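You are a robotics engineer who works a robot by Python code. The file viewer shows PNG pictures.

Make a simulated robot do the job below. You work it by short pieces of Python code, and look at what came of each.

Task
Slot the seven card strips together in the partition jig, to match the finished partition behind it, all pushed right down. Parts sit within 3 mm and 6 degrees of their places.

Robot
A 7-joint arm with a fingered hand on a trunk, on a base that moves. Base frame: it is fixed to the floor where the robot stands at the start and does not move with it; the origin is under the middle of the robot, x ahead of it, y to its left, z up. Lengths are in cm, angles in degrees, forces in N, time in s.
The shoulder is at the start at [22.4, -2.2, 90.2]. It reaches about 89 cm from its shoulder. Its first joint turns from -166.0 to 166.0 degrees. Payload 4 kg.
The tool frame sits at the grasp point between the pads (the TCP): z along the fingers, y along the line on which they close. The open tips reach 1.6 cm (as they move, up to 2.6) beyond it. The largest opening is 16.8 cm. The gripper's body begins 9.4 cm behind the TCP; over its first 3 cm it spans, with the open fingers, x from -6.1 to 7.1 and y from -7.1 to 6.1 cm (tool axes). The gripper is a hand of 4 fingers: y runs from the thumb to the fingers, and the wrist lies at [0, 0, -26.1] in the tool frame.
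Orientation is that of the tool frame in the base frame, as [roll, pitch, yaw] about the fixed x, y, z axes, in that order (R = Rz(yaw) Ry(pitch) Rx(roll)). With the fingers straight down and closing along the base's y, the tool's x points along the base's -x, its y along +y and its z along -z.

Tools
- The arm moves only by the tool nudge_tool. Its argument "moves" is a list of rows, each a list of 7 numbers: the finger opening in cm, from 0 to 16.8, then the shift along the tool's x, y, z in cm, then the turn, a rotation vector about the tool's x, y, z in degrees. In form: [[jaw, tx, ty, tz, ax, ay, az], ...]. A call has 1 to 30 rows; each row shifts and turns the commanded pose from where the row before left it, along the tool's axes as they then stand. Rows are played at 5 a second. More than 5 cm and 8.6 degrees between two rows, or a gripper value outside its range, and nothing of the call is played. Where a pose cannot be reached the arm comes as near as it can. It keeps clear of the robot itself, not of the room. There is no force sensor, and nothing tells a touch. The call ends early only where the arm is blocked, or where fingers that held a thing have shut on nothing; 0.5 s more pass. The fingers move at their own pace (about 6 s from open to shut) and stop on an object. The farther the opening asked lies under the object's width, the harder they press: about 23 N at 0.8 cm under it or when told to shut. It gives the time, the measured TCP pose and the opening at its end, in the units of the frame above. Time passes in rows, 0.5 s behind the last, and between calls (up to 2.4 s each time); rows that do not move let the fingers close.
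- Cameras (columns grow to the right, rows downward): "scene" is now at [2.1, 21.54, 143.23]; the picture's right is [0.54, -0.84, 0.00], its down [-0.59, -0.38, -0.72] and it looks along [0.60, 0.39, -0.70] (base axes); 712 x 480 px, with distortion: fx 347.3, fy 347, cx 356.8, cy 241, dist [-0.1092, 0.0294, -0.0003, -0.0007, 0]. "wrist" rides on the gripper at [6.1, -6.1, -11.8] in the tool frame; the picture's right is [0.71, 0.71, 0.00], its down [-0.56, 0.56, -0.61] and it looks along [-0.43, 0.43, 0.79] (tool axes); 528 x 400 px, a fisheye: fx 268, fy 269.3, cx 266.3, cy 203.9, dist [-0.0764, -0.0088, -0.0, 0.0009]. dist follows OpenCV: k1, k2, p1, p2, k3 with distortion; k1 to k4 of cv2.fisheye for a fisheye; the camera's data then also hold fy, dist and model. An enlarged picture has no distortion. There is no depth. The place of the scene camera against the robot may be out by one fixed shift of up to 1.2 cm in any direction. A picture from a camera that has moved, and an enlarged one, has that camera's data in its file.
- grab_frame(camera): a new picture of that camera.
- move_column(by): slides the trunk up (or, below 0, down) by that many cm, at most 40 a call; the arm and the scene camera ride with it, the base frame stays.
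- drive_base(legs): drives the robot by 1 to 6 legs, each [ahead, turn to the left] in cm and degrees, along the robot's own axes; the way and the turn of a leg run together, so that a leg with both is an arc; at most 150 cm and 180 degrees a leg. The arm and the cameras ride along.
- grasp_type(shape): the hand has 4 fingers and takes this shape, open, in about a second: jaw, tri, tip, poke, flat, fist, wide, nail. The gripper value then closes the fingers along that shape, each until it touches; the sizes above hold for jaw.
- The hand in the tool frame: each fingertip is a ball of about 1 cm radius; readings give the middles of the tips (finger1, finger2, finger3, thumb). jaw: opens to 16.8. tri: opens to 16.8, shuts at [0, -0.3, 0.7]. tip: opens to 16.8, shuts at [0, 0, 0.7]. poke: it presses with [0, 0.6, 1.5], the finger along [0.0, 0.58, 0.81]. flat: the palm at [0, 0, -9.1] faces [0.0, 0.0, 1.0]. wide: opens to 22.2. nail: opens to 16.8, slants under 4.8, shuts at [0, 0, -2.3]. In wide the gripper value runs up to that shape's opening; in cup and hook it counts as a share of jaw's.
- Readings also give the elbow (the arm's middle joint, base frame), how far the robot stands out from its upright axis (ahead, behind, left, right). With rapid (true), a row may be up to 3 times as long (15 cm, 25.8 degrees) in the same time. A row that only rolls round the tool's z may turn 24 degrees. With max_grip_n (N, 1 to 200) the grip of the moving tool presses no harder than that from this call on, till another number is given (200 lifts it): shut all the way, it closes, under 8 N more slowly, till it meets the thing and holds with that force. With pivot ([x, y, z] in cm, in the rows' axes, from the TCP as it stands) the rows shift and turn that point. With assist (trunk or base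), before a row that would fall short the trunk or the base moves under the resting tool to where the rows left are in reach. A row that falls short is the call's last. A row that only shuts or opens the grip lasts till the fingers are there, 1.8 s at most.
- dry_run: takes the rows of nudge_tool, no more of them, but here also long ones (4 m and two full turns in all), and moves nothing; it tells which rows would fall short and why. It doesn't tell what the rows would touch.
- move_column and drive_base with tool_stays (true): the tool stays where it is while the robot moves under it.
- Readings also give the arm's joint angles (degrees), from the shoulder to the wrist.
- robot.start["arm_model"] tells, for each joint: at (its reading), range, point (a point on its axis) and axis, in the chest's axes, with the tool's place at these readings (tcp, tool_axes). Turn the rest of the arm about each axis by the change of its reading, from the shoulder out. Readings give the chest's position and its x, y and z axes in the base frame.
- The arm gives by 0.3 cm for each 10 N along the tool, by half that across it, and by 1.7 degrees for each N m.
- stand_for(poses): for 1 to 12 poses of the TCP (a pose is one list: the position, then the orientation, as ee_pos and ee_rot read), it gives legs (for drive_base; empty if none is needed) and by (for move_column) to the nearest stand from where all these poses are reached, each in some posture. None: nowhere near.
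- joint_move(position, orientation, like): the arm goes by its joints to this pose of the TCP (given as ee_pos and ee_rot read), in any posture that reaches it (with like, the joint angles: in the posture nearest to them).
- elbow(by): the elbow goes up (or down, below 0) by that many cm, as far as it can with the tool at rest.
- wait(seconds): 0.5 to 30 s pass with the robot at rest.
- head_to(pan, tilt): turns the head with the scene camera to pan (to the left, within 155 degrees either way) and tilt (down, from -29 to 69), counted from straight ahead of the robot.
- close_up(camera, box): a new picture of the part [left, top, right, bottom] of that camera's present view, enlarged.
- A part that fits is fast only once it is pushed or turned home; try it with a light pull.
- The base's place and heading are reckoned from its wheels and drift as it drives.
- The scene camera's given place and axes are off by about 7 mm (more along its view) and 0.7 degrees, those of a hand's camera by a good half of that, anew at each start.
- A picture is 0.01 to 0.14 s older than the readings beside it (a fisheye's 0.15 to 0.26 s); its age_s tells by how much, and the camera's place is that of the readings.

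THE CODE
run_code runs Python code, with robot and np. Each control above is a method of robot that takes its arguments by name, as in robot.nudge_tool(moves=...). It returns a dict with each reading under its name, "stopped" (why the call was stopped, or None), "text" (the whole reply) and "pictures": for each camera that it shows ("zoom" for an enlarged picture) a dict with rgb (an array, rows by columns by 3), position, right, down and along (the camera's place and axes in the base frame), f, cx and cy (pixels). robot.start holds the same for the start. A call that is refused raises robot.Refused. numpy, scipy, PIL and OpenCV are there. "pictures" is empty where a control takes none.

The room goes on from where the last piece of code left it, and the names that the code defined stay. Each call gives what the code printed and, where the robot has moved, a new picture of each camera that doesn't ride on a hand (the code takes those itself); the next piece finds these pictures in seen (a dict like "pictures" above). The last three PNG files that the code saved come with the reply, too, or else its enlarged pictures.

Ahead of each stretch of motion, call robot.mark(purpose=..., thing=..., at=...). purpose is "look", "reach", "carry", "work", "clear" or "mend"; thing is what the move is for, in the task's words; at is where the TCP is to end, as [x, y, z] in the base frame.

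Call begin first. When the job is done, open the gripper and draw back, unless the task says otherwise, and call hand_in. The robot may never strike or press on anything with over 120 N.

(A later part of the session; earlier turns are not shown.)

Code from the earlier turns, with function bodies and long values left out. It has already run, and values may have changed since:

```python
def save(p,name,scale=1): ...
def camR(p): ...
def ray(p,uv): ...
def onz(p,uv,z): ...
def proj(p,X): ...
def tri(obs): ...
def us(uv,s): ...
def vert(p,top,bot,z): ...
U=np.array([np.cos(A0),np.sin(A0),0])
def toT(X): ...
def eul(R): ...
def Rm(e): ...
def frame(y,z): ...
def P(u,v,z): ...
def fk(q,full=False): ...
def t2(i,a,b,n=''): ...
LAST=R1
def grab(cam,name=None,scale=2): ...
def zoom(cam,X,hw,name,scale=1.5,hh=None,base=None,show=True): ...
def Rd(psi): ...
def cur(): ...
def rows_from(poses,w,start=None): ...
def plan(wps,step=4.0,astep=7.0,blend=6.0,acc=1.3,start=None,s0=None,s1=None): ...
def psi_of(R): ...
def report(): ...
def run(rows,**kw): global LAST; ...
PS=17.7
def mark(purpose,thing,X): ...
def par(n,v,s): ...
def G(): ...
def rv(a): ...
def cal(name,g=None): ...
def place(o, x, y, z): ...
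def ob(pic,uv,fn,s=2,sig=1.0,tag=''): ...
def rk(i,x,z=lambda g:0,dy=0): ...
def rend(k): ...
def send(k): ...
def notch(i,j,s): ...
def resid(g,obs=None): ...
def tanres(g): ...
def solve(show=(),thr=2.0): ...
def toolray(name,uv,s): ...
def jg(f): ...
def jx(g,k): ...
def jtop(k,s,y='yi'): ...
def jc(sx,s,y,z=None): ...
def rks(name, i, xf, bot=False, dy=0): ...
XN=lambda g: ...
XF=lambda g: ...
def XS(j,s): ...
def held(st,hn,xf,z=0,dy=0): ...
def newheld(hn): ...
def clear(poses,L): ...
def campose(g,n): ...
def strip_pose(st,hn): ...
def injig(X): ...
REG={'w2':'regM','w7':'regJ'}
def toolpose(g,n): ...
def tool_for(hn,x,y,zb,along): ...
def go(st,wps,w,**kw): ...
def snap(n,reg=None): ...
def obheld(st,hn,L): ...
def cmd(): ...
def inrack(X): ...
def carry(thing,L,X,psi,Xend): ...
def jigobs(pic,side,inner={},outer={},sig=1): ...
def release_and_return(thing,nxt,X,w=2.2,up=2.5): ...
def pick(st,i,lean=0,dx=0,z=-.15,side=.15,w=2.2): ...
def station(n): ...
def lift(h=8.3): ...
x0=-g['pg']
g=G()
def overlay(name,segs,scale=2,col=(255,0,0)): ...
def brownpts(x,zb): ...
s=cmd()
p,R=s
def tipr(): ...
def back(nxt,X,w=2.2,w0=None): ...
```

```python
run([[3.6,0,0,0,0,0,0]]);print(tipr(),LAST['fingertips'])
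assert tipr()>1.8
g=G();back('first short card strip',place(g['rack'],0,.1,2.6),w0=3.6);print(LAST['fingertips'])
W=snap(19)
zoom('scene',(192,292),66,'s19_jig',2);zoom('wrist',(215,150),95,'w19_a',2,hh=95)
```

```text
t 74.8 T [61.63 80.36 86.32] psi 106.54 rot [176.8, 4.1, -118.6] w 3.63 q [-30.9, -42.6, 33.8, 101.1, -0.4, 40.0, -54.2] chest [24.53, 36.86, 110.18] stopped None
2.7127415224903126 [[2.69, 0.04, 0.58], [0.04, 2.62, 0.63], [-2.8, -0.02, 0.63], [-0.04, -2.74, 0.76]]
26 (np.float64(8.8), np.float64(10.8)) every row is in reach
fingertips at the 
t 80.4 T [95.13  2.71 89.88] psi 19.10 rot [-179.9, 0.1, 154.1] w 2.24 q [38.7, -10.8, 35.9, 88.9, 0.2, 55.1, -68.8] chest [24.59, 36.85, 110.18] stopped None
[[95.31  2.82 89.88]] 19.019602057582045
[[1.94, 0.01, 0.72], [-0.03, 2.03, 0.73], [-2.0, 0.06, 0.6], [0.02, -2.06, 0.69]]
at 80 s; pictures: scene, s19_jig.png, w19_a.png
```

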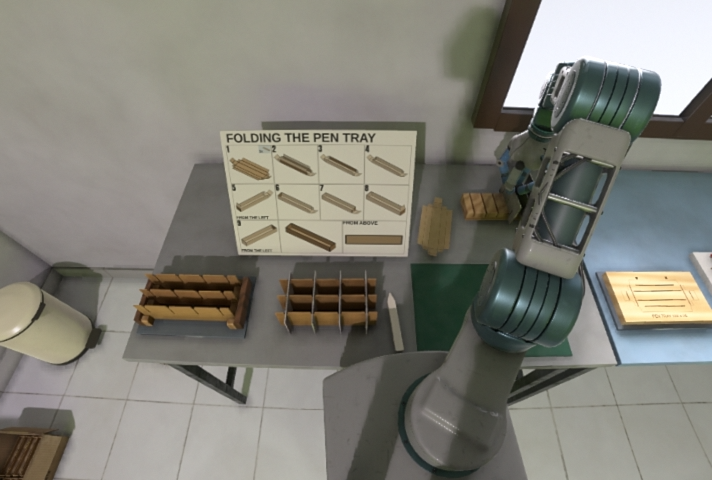

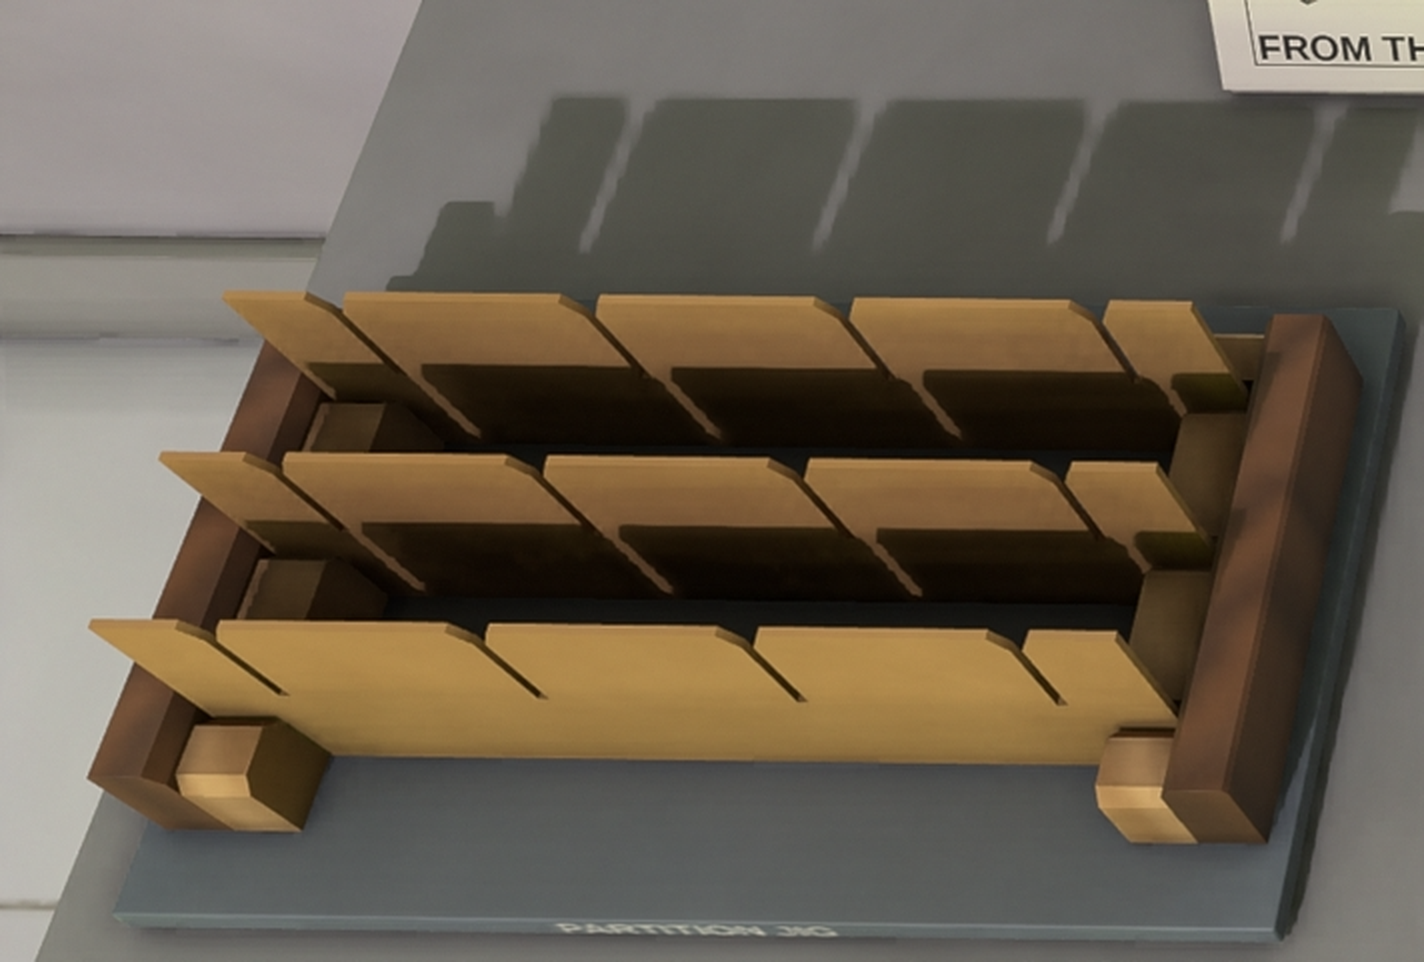

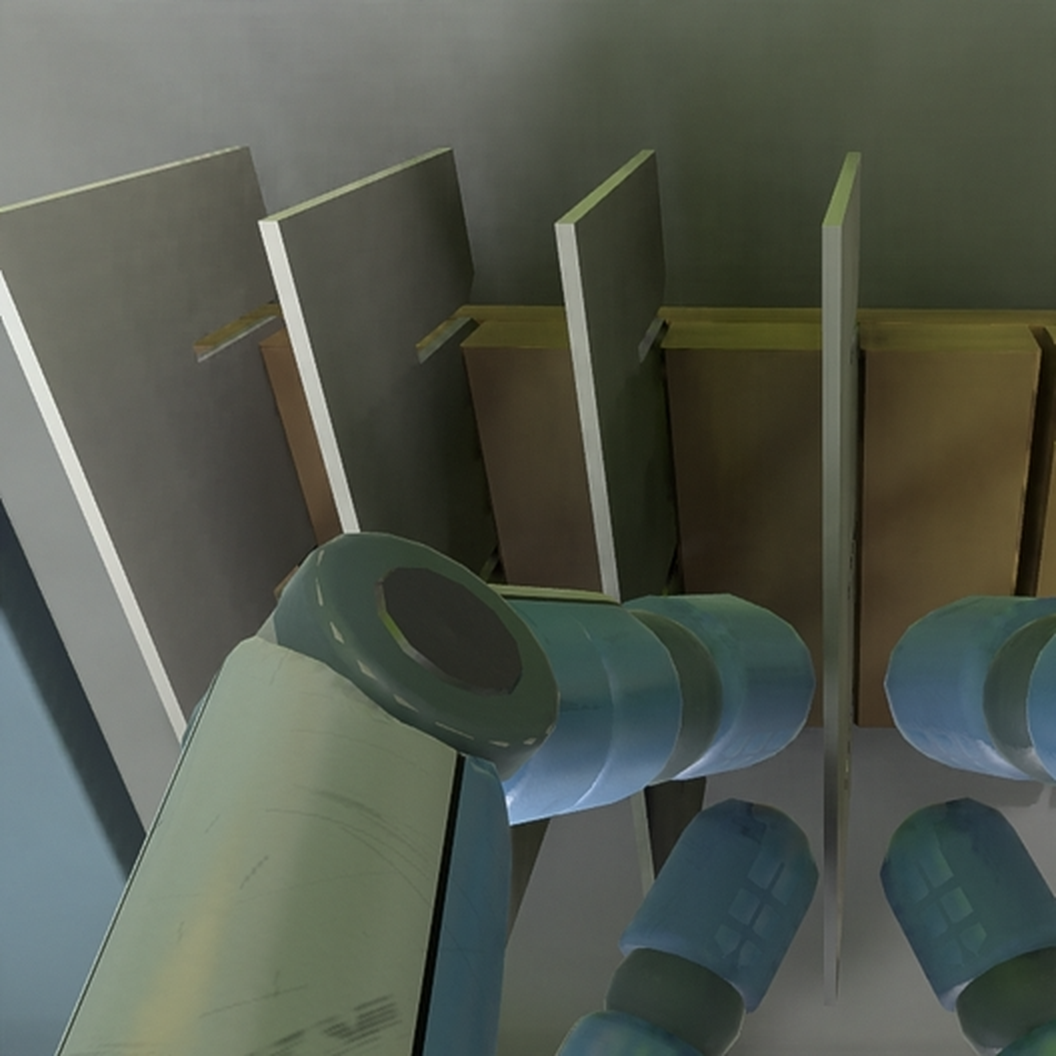

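```python
for k in range(3): par('B%d'%k,[0,0],np.array([.3,.15]))
def bj(k,yf,dx=0,z=0,name=None):
    def f(g):
        b=g[name or 'B%d'%k];return place(g['jig'],(k-1)*g['pg']+b[0]*(1-z)+dx,yf(g)+b[1],g['H']*(1-z))
    return f
par('sc_s19',np.zeros(3),.05)
jigobs('s19_jig',-1,{1:(1107,738),3:(1146,572),5:(1185,414)});jigobs('s19_jig',1,{0:(247,774),1:(262,727)});ob('s19_jig',(302,831),jc(-1,1,'yi'));ob('s19_jig',(1269,843),jc(-1,-1,'yo'))
for k,L in {2:[(1191,302),(1109,301),(855,298),(600,295),(346,292),(225,291)],1:[(1157,463),(1072,462),(810,459),(548,456),(286,453),(162,451)],0:[(1117,631),(1030,630),(760,627),(490,624),(220,621),(92,619)]}.items():
    for yf,uv in zip([XN,XS(0,-1),XS(1,-1),XS(2,-1),XS(3,-1),XF],L): ob('s19_jig',uv,bj(k,yf,.1),tag='B%d'%k)
GN=lambda g:-g['Lg']/2;GF=lambda g:g['Lg']/2
par('r3',[0,0,0,0],np.array([.2,.4,.2,.5]))
for k,uv in dict(g1n=(564,224),g2n=(267.5,221),g1nb=(648,150),g2nb=(446,148),g3nb=(241,146)).items(): ob('w19_a',uv,rend(k),tag=k)
ob('w19_a',(832,226),rks('r3',3,GN));ob('w19_a',(854.5,152),rks('r3',3,GN,True));ob('w19_a',(830,1005),rks('r3',3,GF))
solve(['rack','r3','st_w19','B0','B1','B2'],thr=2.5)
p,R=toolpose(G(),'w19');print(inrack(p),psi_of(R),eul(R),inrack(cmd()[0]))
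def pick(st,i,lean=0,dx=0,z=-.1,side=.15,w=2.2):
    g=G();R=Rd(PS+g['rack'][3]);y=(3-i)*g['rack'][4]
    wps=[(place(g['rack'],dx,y+lean+.15,1.8),R),(place(g['rack'],dx,y+lean+.2,.8),R),(place(g['rack'],dx,y+side,z),R)]
    s=toolpose(g,st);poses=plan(wps,start=s,step=.8,acc=.5,blend=.4)
    rows=rows_from(poses,w,start=s)+[[w,0,0,0,0,0,0],[0,0,0,0,0,0,0],[0,0,0,0,0,0,0]]
    run(rows);print(inrack(cur()[0]),LAST['fingertips'])
pick('w19',3,lean=G()['r3'][1],side=.08,dx=-.05)
zoom('wrist',(262,185),100,'wx_c',1.2,hh=100)
g=G();mark('carry','first short card strip',place(g['jig'],0,1.5*g['pb'],8.5))
lift()
zoom('wrist',(262,185),100,'wx_d',1.2,hh=100)
```

```text
its 3 rms 0.49 bad [('w6_a', 'held', [0.2, -3.0])]
rack [95.287, 2.725, 87.291, 1.286, 3.214] +- [0.08, 0.05, 0.13, 0.15, 0.01]
r3 [-0.002, -0.287, 0.049, -0.035] +- [0.02, 0.03, 0.04, 0.21]
st_w19 [0.122, -0.009, 0.029, 0.03, -0.034, 0.032] +- [0.05, 0.05, 0.06, 0.1, 0.1, 0.11]
B0 [0.028, -0.023] +- [0.03, 0.03]
B1 [-0.032, -0.014] +- [0.03, 0.03]
B2 [-0.036, 0.07] +- [0.03, 0.03]
[[-0.04 -0.03  2.67]] 19.179311536257202 [-179.89    0.05  154.18] [[0.05 0.12 2.54]]
t 83.2 T [95.45  3.   87.04] psi 18.70 rot [179.7, -0.1, 153.7] w 0.65 q [38.5, -10.6, 39.1, 89.7, -0.4, 51.4, -67.8] chest [24.6, 36.83, 110.18] stopped None
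[[ 0.17  0.27 -0.25]] [[1.09, -0.06, 0.67], [-0.07, 1.11, 0.5], [-1.12, 0.04, 0.57], [-0.05, -1.09, 0.61]]
t 84.8 T [95.34  3.02 95.5 ] psi 18.70 rot [179.6, -0.1, 153.7] w 0.65 q [38.0, -9.8, 30.7, 85.3, -0.7, 64.0, -67.7] chest [24.6, 36.84, 110.18] stopped None
[[1.09, -0.06, 0.67], [-0.07, 1.11, 0.5], [-1.12, 0.04, 0.57], [-0.05, -1.09, 0.61]]
at 85 s; pictures: scene, wx_c.png, wx_d.png
```

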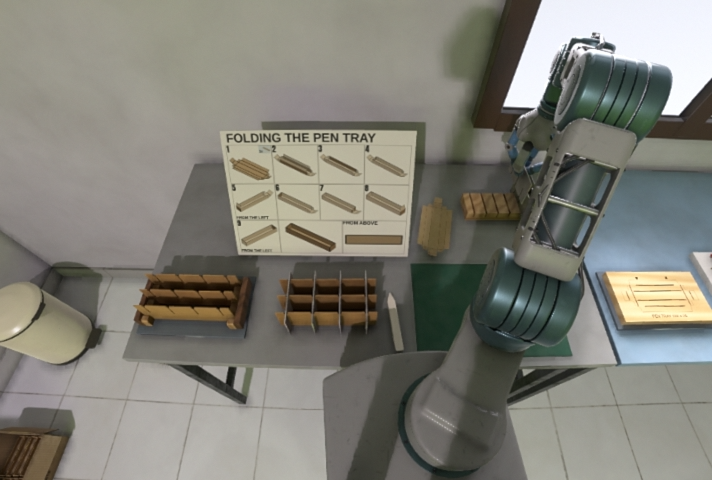

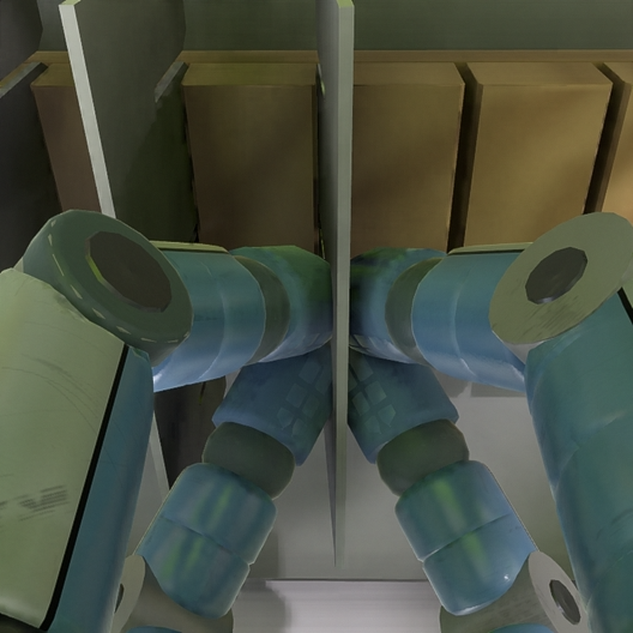

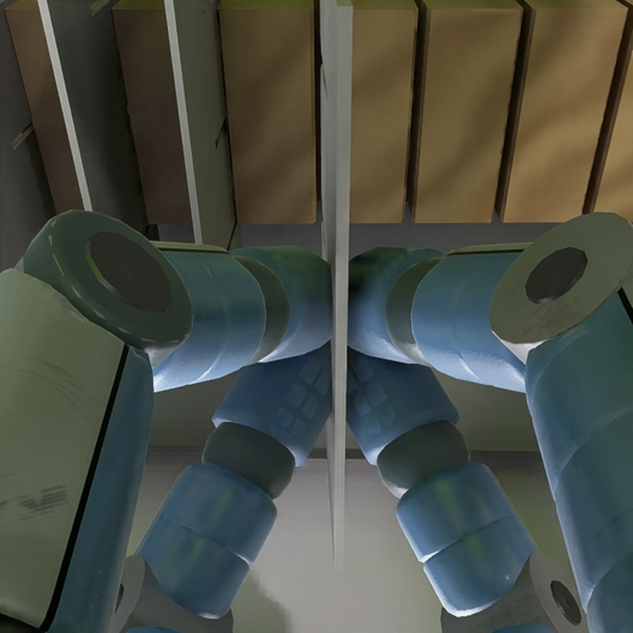

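```python
def carry_g(thing,j,zb=8.0):
    g=G();s=cmd();p,R=s;psi=PS+g['jig'][3];y=(j-1.5)*g['pb']
    X=place(g['jig'],0,y,zb+6.8)-g['regJ'][:3];T=toT(X)[0];v0=toT(p)[0,1]
    poses=plan([(P(78,min(v0+18,18),104),Rd(psi+8)),(P(77,48,104),Rd(psi+8)),(P(T[0]+.3,T[1]-1,T[2]+5),Rd(psi)),(X,Rd(psi))],blend=[11,14,4],step=4.7,s0=1.1,s1=1.3,start=s)
    rows=rows_from(poses,0,start=s);c=clear(poses,12);t=robot.dry_run(moves=rows[:30])['text'];print(len(rows),c,t[:200])
    assert c[0]>4 and c[1]>3 and t.startswith('every')
    mark('carry',thing,place(g['jig'],0,y,8.5));run(rows);print(toT(X),psi)
carry_g('first short card strip',3)
W=snap(20,'regJ');g=G()
zoom('wrist',(262,140),62,'w20_a',2,hh=62);zoom('wrist',(262,225),62,'w20_c',2,hh=62)
b=grab('scene');c=proj(cal('s2'),place(g['jig'],0,7,9))[0];zoom('scene',c,58,'s20_jig',2)
```

```text
25 (np.float64(5.8), np.float64(10.0)) every row is in reach
fingertips at the last pose, as now bent (base frame): [[34.9, 104.6, 94.4], [36.3, 105.1, 94.4], [36.8, 103.6, 94.4], [35.3, 103.1, 94.4]]
t 90.3 T [65.84 88.19 94.95] psi 17.50 rot [-179.9, -0.3, 152.5] w 0.65 q [-47.6, -18.2, 44.0, 64.3, -1.0, 71.7, 27.8] chest [24.58, 36.87, 110.17] stopped None
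[[65.73 88.28 94.98]] 17.401447031312273
at 90 s; pictures: scene, w20_a.png, w20_c.png, s20_jig.png
```

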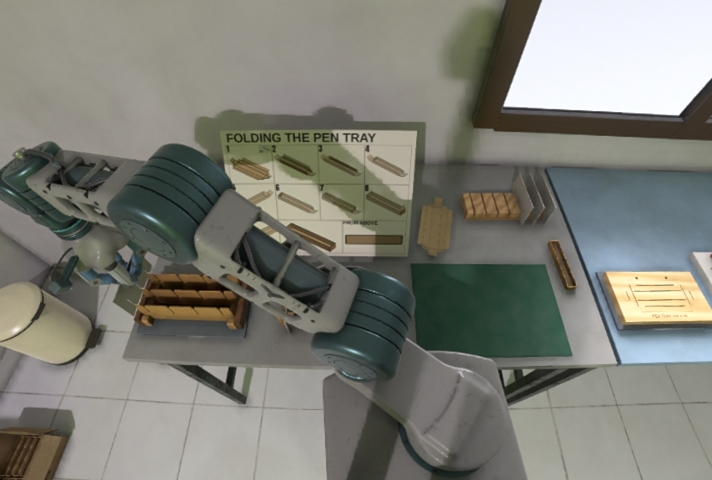

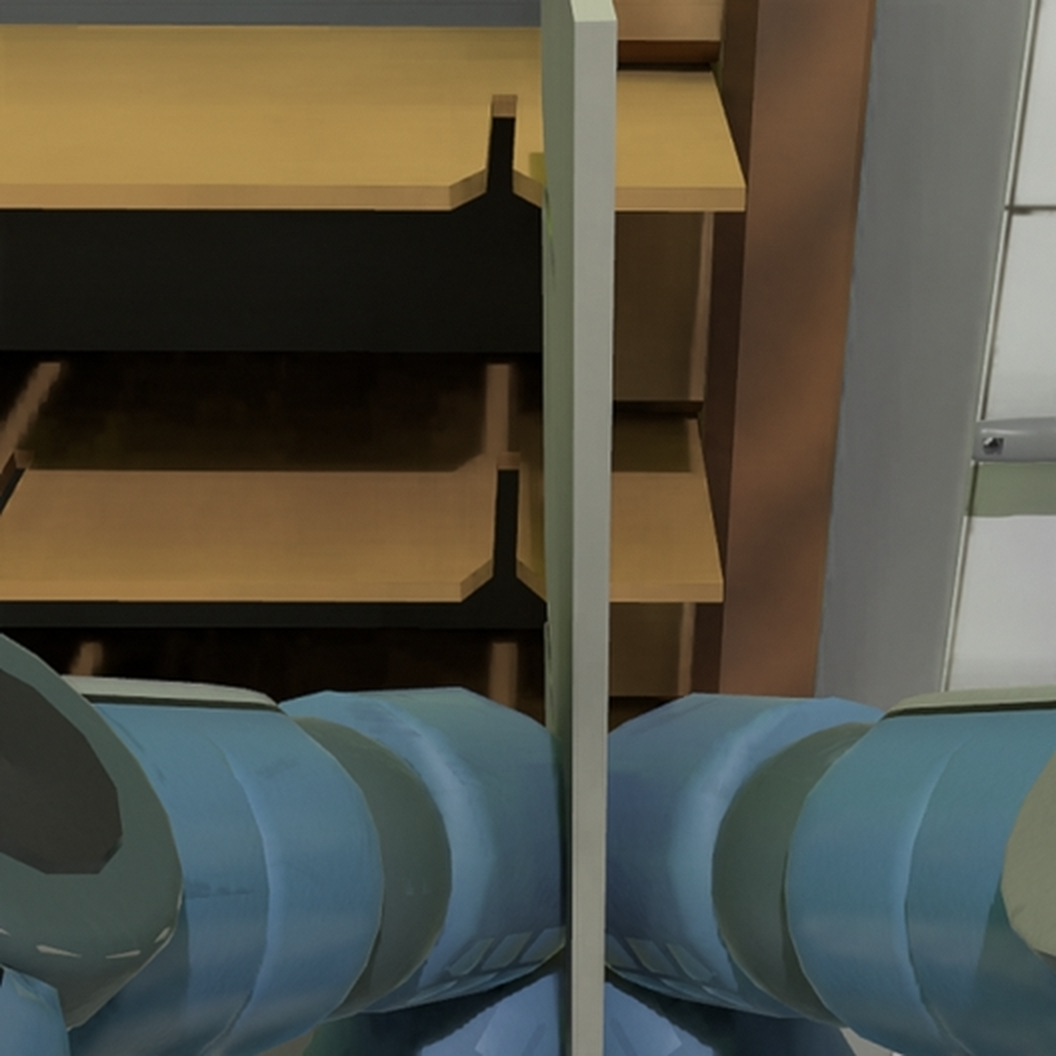

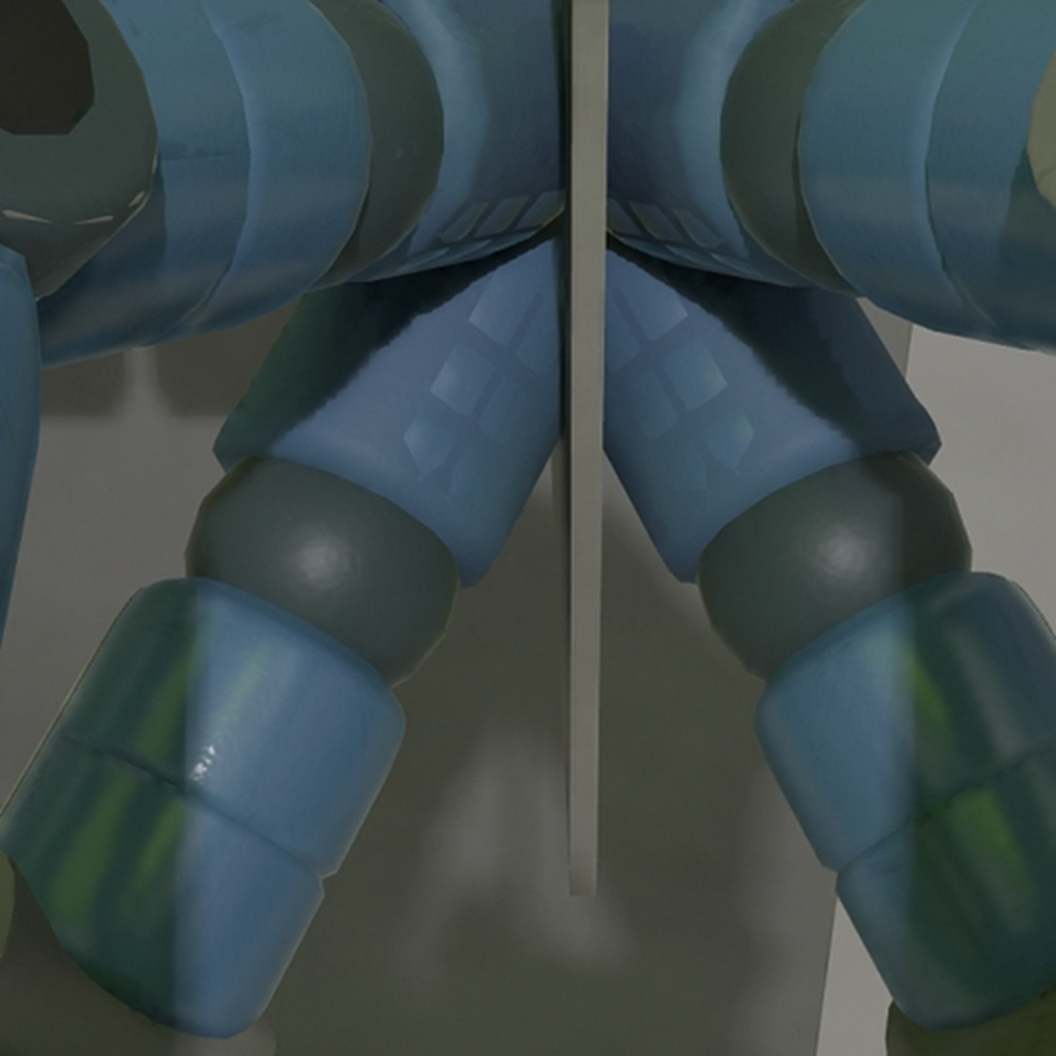

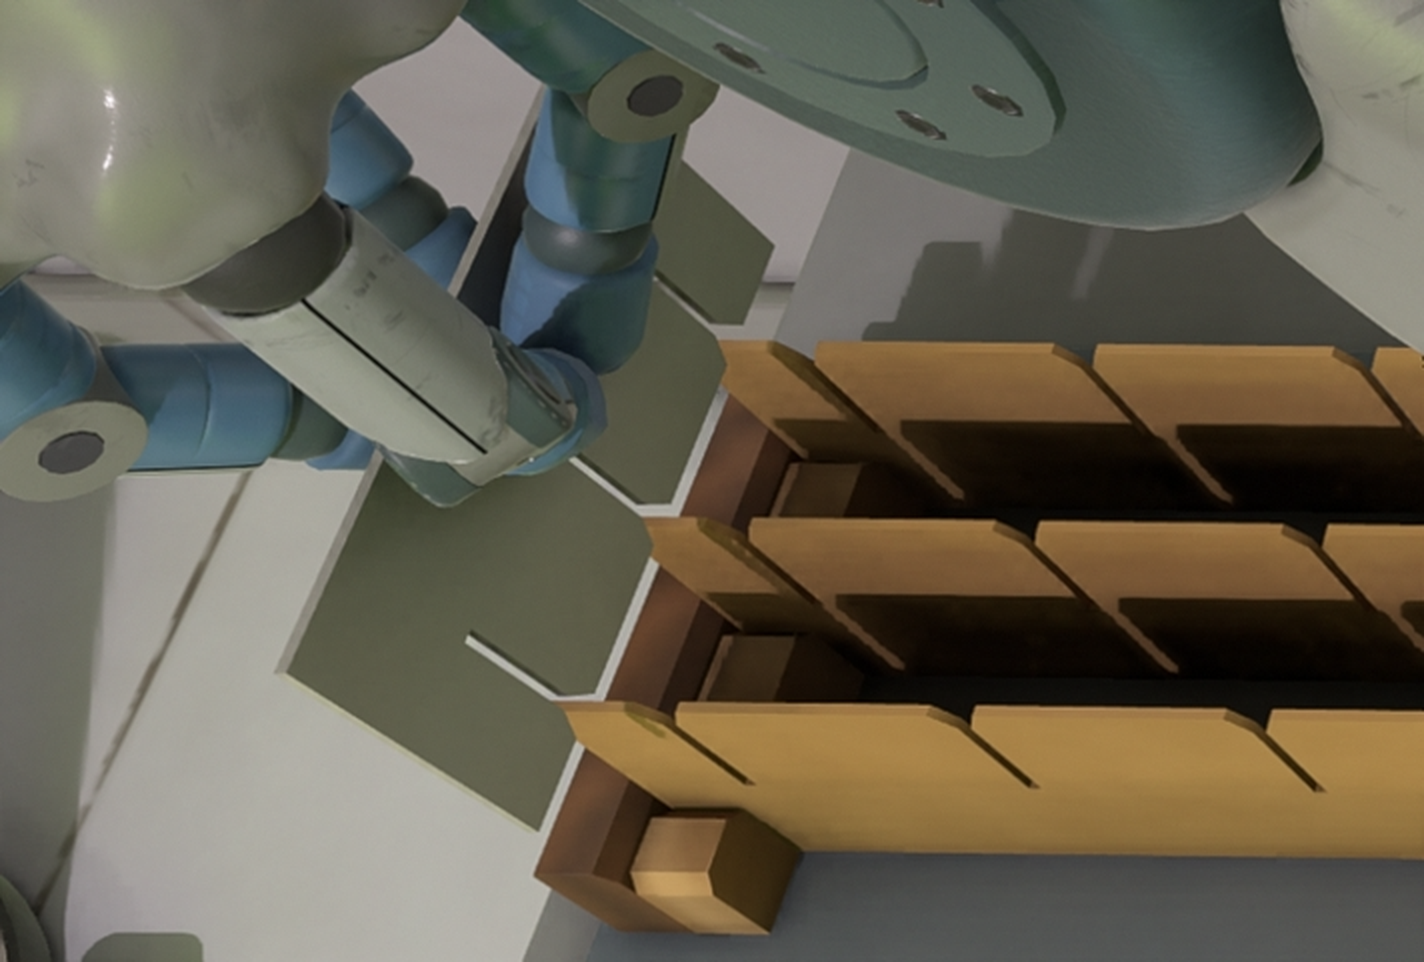

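```python
zoom('wrist',(215,105),85,'w20_b',2,hh=60)
```

```text
at 90 s; pictures: w20_b.png
```

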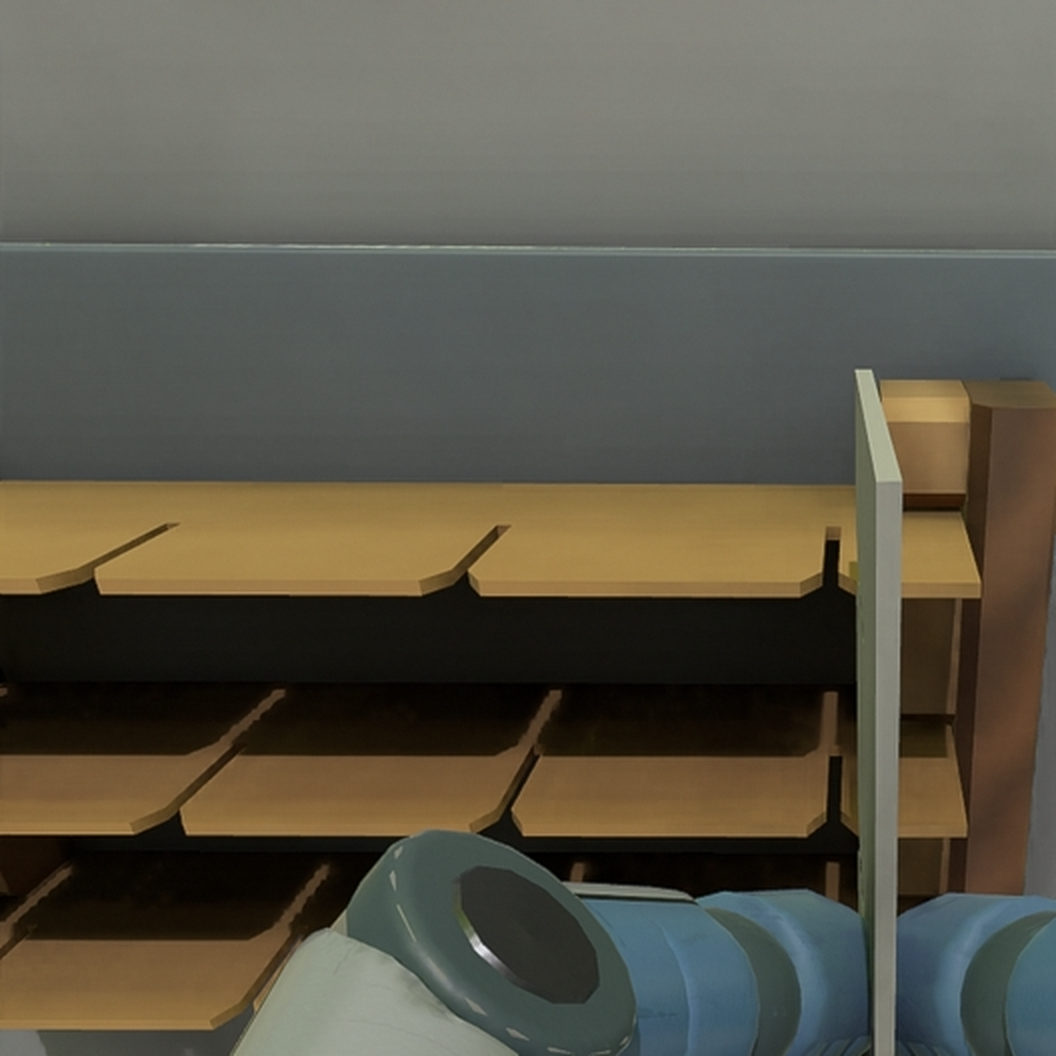

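```python
par('regG',np.zeros(6),np.array([.3]*3+[.2]*3));REG['w20']='regG'
def bobs(pic,D,sig=1):
    for (k,j,s),uv in D.items(): ob(pic,uv,bj(k,XF if j==4 else XN if j==-1 else XS(j,s),.1),tag=str((k,j,s)),sig=sig)
bobs('w20_b',{(0,4,0):(980,598),(0,3,-1):(799,597),(0,2,1):(478,596),(0,2,-1):(420,595),(0,1,1):(98,594),(0,1,-1):(39,593),(1,4,0):(966,838),(1,3,-1):(808,837),(1,2,1):(523,836),(1,1,1):(186,835),(1,1,-1):(134,834),(2,1,-1):(212,1029)})
bobs('w20_a',{(0,4,0):(744,212),(0,3,-1):(450,211),(1,4,0):(722,602),(1,3,-1):(461,601)})
jigobs('w20_b',1,{},{0:(968,423)})
par('sc_s20',np.zeros(3),.05)
bobs('s20_jig',{(0,3,-1):(680,702),(1,3,-1):(753,518),(2,3,-1):(820,341),(0,2,-1):(975,706),(1,2,-1):(1040,521),(2,2,-1):(1098,344)})
def GS(k,s): return lambda g:(k-1)*g['pg']+s*g['m']
newheld('h20')
obheld('w20','h20',[('w20_b',(888.5,482),GN,0,0),('w20_b',(864,370),GN,1,0),('w20_a',(596,21),GN,0,0),('w20_c',(583,894),GF,0,0),
  ('s20_jig',(275,672),GN,0,.1),('s20_jig',(537,830),GN,1,-.1),('s20_jig',(774,245),GF,1,-.1),('s20_jig',(594,694),GS(0,1),1,-.1),('s20_jig',(670,503),GS(1,1),1,-.1),('s20_jig',(741,323),GS(2,1),1,-.1)])
solve(['mount','jig','h20','st_w20','regG','regJ','B0','B1','B2','Lg','pg'],thr=2.2)
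def showg(st,hn):
    g=G()
    for z in (0,1): E=injig(np.array([held(st,hn,xf,z)(g) for xf in (GS(0,0),GS(2,0))]));print(E)
    return E
showg('w20','h20');print(1.5*G()['pb'])
```

```text
its 3 rms 0.48 bad [('w6_a', 'held', [0.2, -3.1]), ('w11_a', 'o5', [-2.4, 0.1])]
mount [-0.52, 0.231, 0.595, 0.042, 0.488, 0.038] +- [0.05, 0.05, 0.1, 0.05, 0.1, 0.11]
jig [66.04, 79.807, 80.153, -0.346] +- [0.14, 0.16, 0.19, 0.12]
h20 [-0.062, 0.047, 0.389, -1.467, -0.302, 0.245] +- [0.07, 0.02, 0.11, 0.19, 0.13, 0.15]
st_w20 [-0.056, 0.046, -0.011, 0.008, -0.015, 0.01] +- [0.11, 0.11, 0.11, 0.11, 0.11, 0.11]
regG [-0.347, 0.288, -0.067, 0.022, -0.041, 0.028] +- [0.18, 0.18, 0.16, 0.16, 0.15, 0.13]
regJ [0.371, -0.031, -0.119, -0.0, 0.025, -0.033] +- [0.14, 0.14, 0.14, 0.07, 0.08, 0.08]
B0 [0.03, -0.026] +- [0.02, 0.02]
B1 [-0.032, -0.012] +- [0.02, 0.02]
B2 [-0.038, 0.062] +- [0.03, 0.02]
Lg [12.02] +- [0.03]
pg [3.809] +- [0.01]
[[-4.45  8.93 15.09]
 [ 3.16  8.99 15.09]]
[[-4.45  8.76  8.11]
 [ 3.17  8.82  8.11]]
8.266923927697858
at 90 s; pictures: none, as the robot has not moved
```

```python
g=G();y3=1.5*g['pb']+.01
run(go('w20',[tool_for('h20',0,y3,7.15,.3)],0,step=.7,astep=1.2,acc=.4))
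def gviews(n,j,z=9,left=215):
    W=snap(n,'regG');g=G()
    zoom('wrist',(left+10,165),108,'w%d_b'%n,2,hh=108)
    c=proj(cal('s2'),place(g['jig'],0,(j-1.5)*g['pb']-1.3,z))[0];zoom('scene',c,58,'s%d_jig'%n,2)
gviews(21,3)
```

```text
t 91.7 T [66.51 87.8  93.78] psi 17.39 rot [179.1, -1.0, 152.4] w 0.65 q [-45.8, -19.4, 42.4, 69.0, -1.2, 67.5, 27.5] chest [24.58, 36.88, 110.17] stopped None
at 92 s; pictures: scene, w21_b.png, s21_jig.png
```

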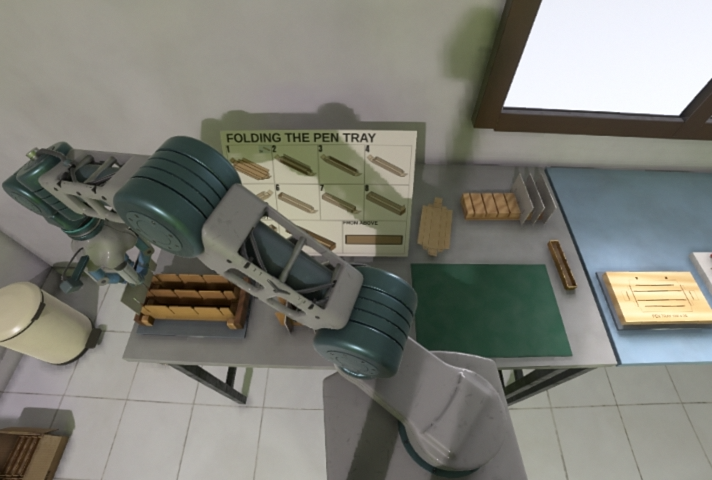

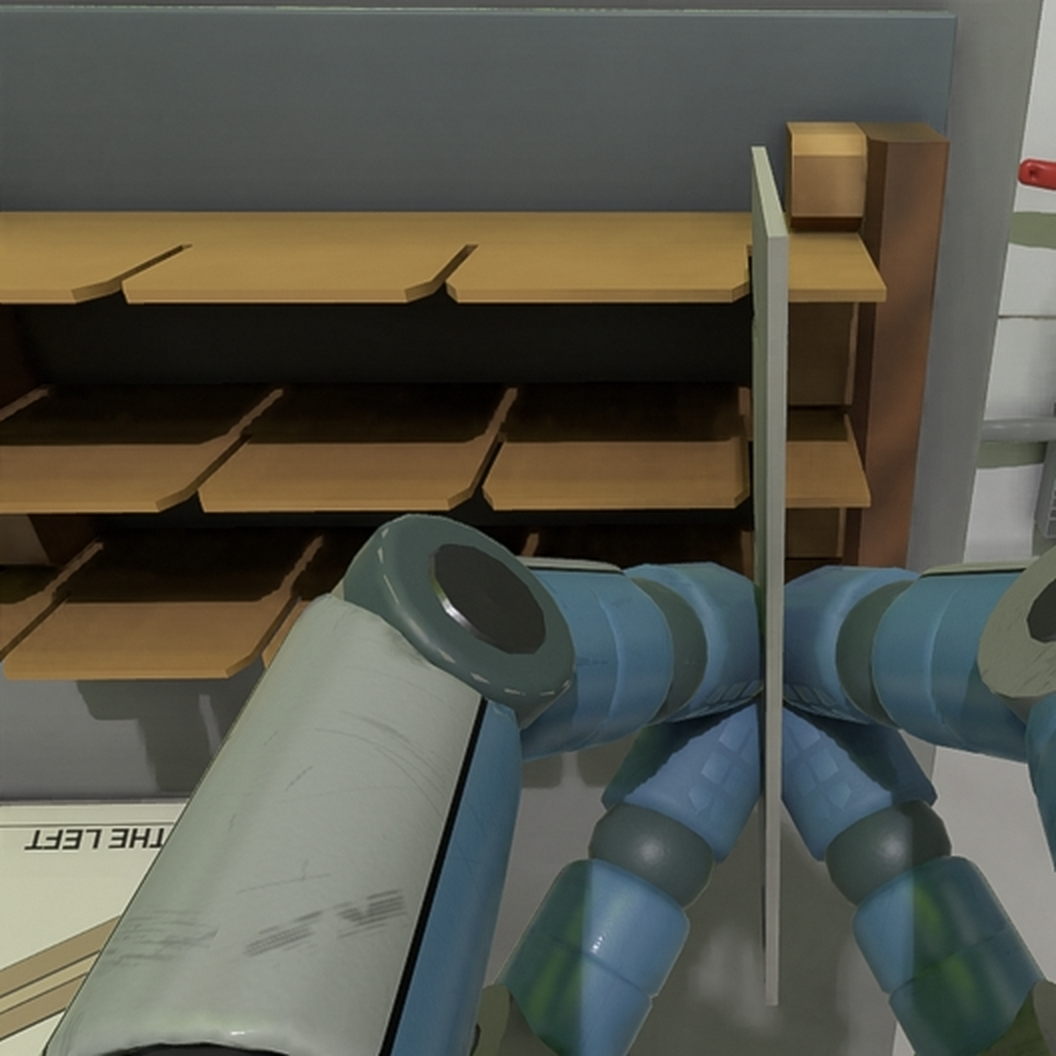

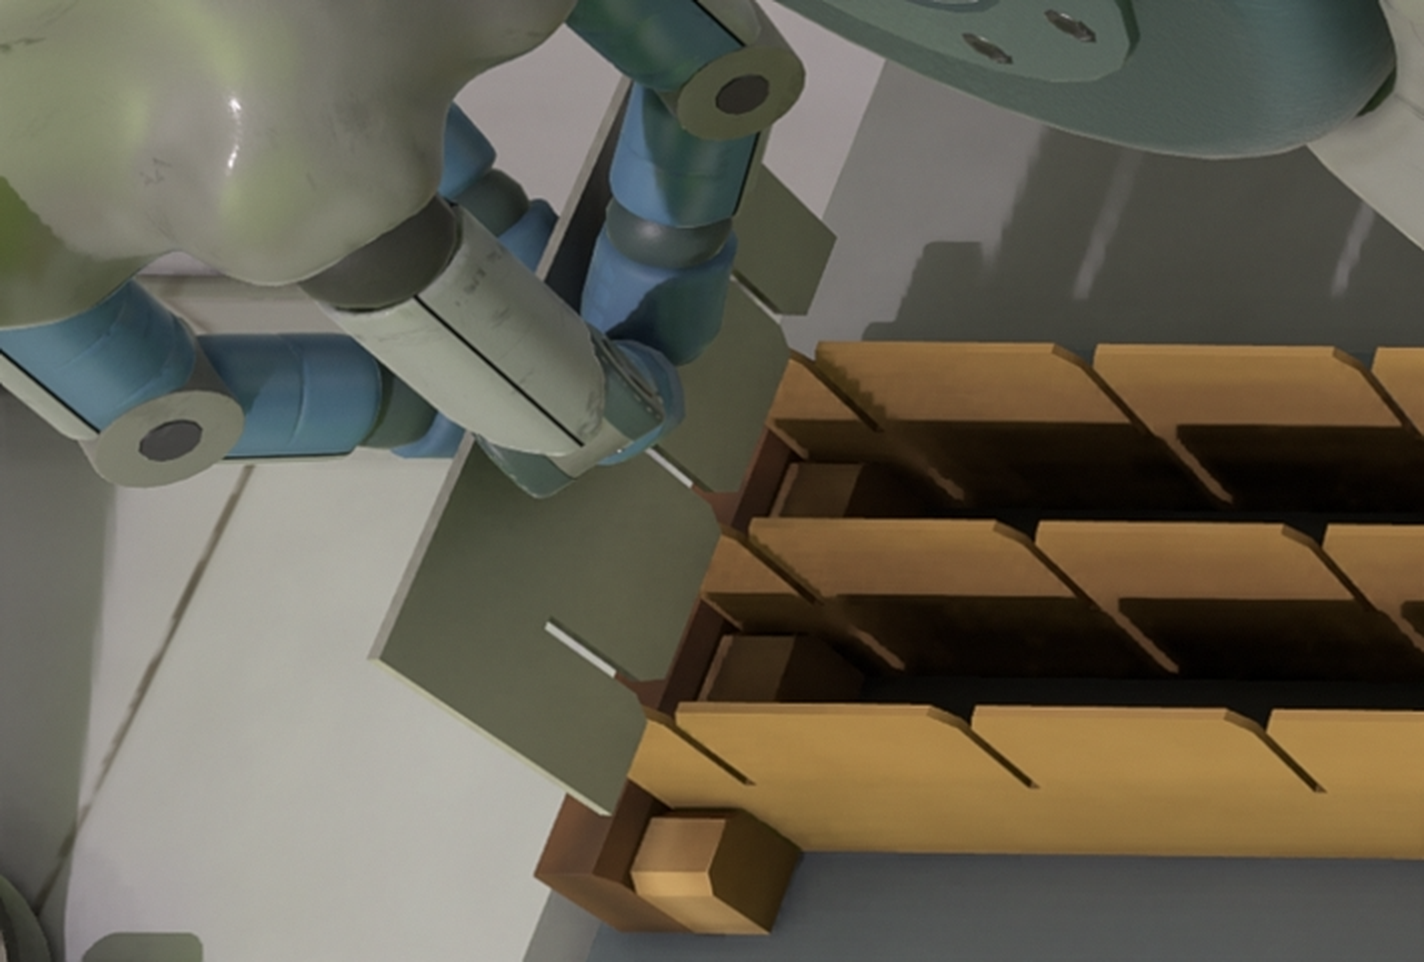

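```python
bobs('w21_b',{(0,4,0):(885,301),(0,3,-1):(733,302),(0,2,1):(457,302),(0,2,-1):(407,302),(0,1,1):(128,303),(0,1,-1):(77,303),(1,4,0):(870,506),(1,3,-1):(734,508),(1,2,1):(493,509),(1,2,-1):(449,510),(1,1,1):(204,512),(1,1,-1):(160,512),(2,1,-1):(226,678)})
jigobs('w21_b',1,{0:(792,155),1:(791,217)},{0:(866,155)})
par('sc_s21',np.zeros(3),.05)
bobs('s21_jig',{(0,3,-1):(680,702),(1,3,-1):(753,518),(2,3,-1):(820,342),(0,2,-1):(975,706),(1,2,-1):(1040,521),(2,2,-1):(1098,345)})
newheld('h21')
obheld('w21','h21',[('w21_b',(779,236),GN,0,0),('w21_b',(758.5,146),GN,1,0),('w21_b',(772,1004),GF,0,0),
  ('s21_jig',(368,658),GN,0,.1),('s21_jig',(611,814),GN,1,-.1),('s21_jig',(836,238),GF,1,-.1),('s21_jig',(665,679),GS(0,1),1,-.1),('s21_jig',(738,492),GS(1,1),1,-.1),('s21_jig',(806,314),GS(2,1),1,-.1)])
solve(['h21','st_w21','regG'],thr=2.5)
E=showg('w21','h21');g=G()
if abs(E[:,0].mean())<.2 and np.abs(E[:,1]-y3).max()<.2:
    run(go('w21',[tool_for('h21',0,y3,6.6,.3),tool_for('h21',0,y3,2.6,.3)],0,step=.55,astep=1.2,acc=.3,blend=.2))
    print(toT(cmd()[0]));gviews(22,3)
```

```text
its 3 rms 0.47 bad [('w6_a', 'held', [0.2, -3.1])]
h21 [-0.054, 0.047, 0.344, -1.584, -0.392, 0.223] +- [0.07, 0.02, 0.12, 0.23, 0.17, 0.19]
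st_w21 [-0.013, -0.052, 0.062, -0.019, 0.03, -0.024] +- [0.08, 0.08, 0.08, 0.11, 0.11, 0.09]
regG [-0.356, 0.26, -0.028, -0.003, -0.0, 0.002] +- [0.18, 0.17, 0.15, 0.14, 0.13, 0.11]
[[-3.78  8.29 14.14]
 [ 3.84  8.32 14.18]]
[[-3.74  8.25  7.16]
 [ 3.88  8.29  7.2 ]]
t 94.2 T [66.51 87.57 89.68] psi 17.49 rot [178.8, -1.3, 152.5] w 0.72 q [-45.0, -20.4, 45.3, 72.8, -1.3, 60.2, 27.6] chest [24.57, 36.84, 110.17] stopped None
[[66.38 87.56 89.45]]
at 94 s; pictures: scene, w22_b.png, s22_jig.png
```

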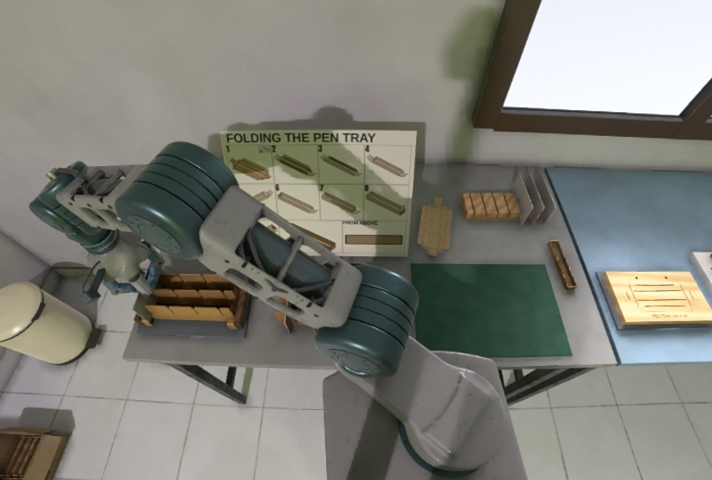

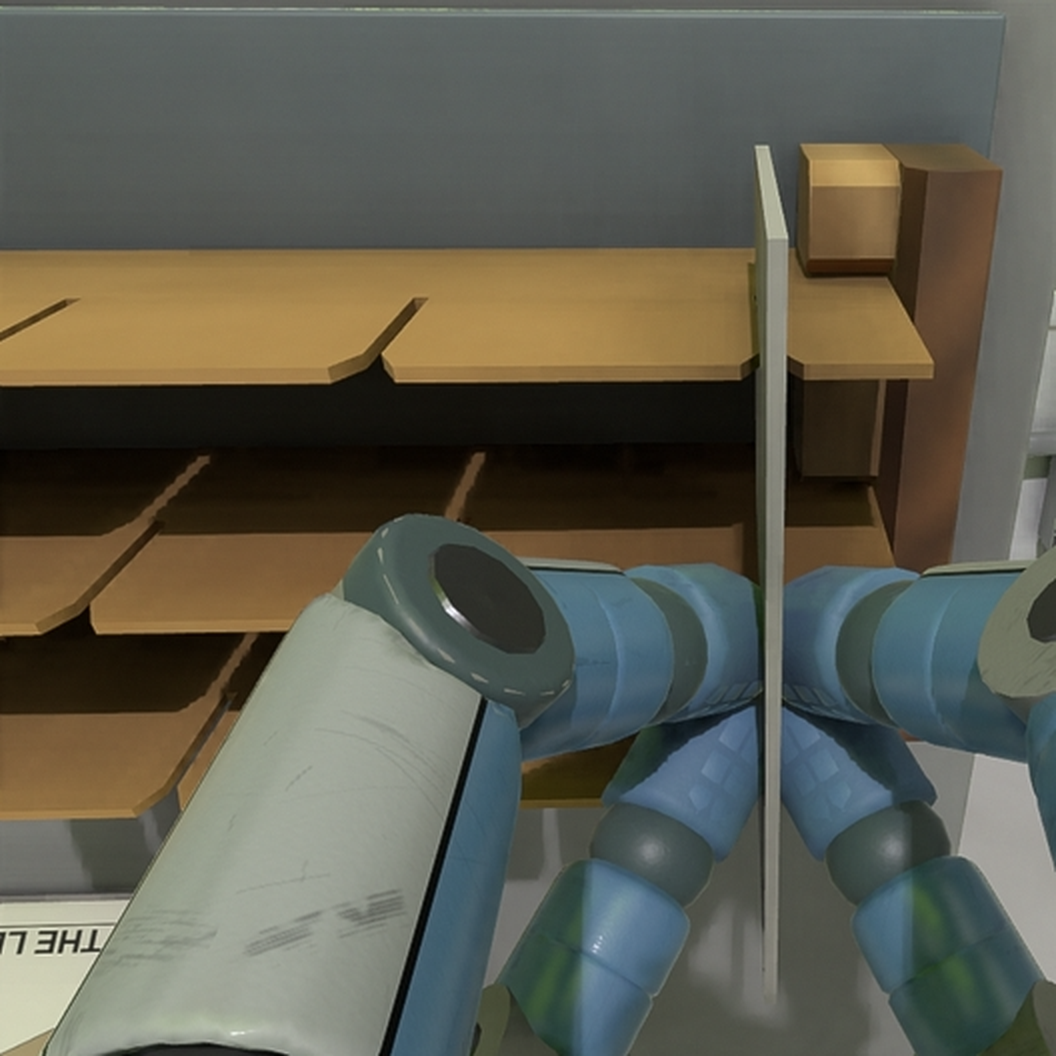

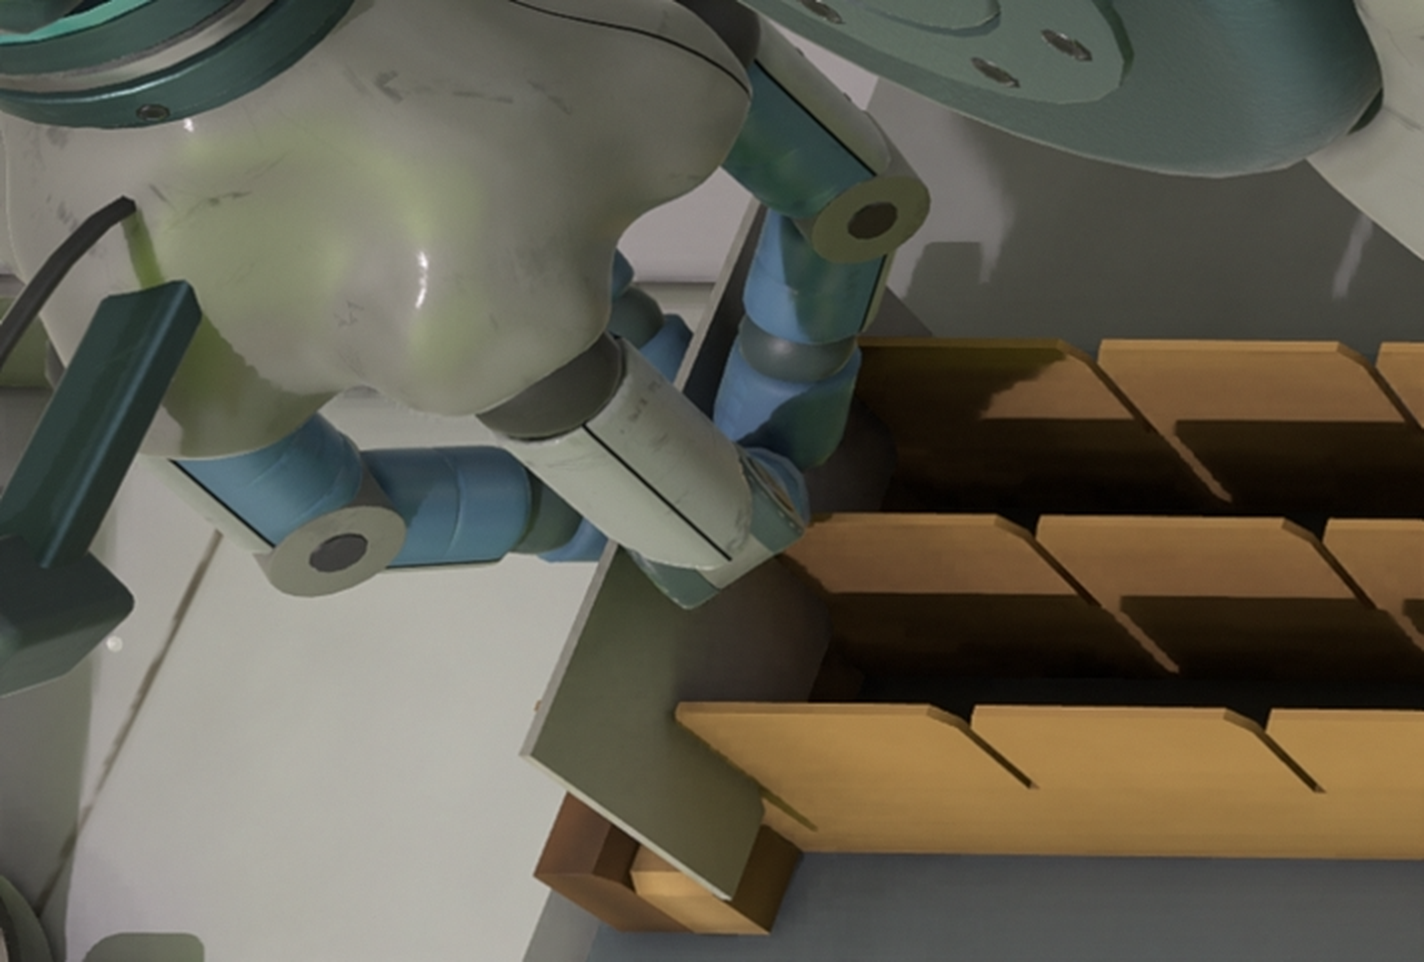

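```python
s=cmd();p,R=s
run(rows_from(plan([(p+[0,0,-.9],R)],start=s,step=.5,acc=.4),0,start=s)+[[0,0,0,0,0,0,0],[2.6,0,0,0,0,0,0]]);print(toT(cmd()[0]),LAST['fingertips'])
def greypts(j,zb):
    g=G();y=(j-1.5)*g['pb'];return np.array([place(g['jig'],x,y-.1,zb+z) for x in (-6.01,6.01) for z in (0,7)])
def gscene(n,j,zb,scale=1.5):
    g=G();c=proj(cal('s2'),place(g['jig'],0,(j-1.5)*g['pb']-1.3,6))[0];zoom('scene',c,58,'s%d_jig'%n,2,show=False);overlay('s%d_jig'%n,[greypts(j,zb)],scale)
gscene(23,3,0)
```

```text
t 96.4 T [66.33 87.66 89.18] psi 17.49 rot [178.9, -1.3, 152.5] w 2.86 q [-45.1, -20.2, 46.1, 72.4, -1.4, 59.9, 27.7] chest [24.62, 36.68, 110.28] stopped None
[[66.38 87.6  88.63]] [[1.72, 0.02, 0.4], [0.02, 1.46, 0.39], [-1.52, -0.03, 0.2], [0.02, -1.44, 0.14]]
at 96 s; pictures: scene, s23_jig.png
```

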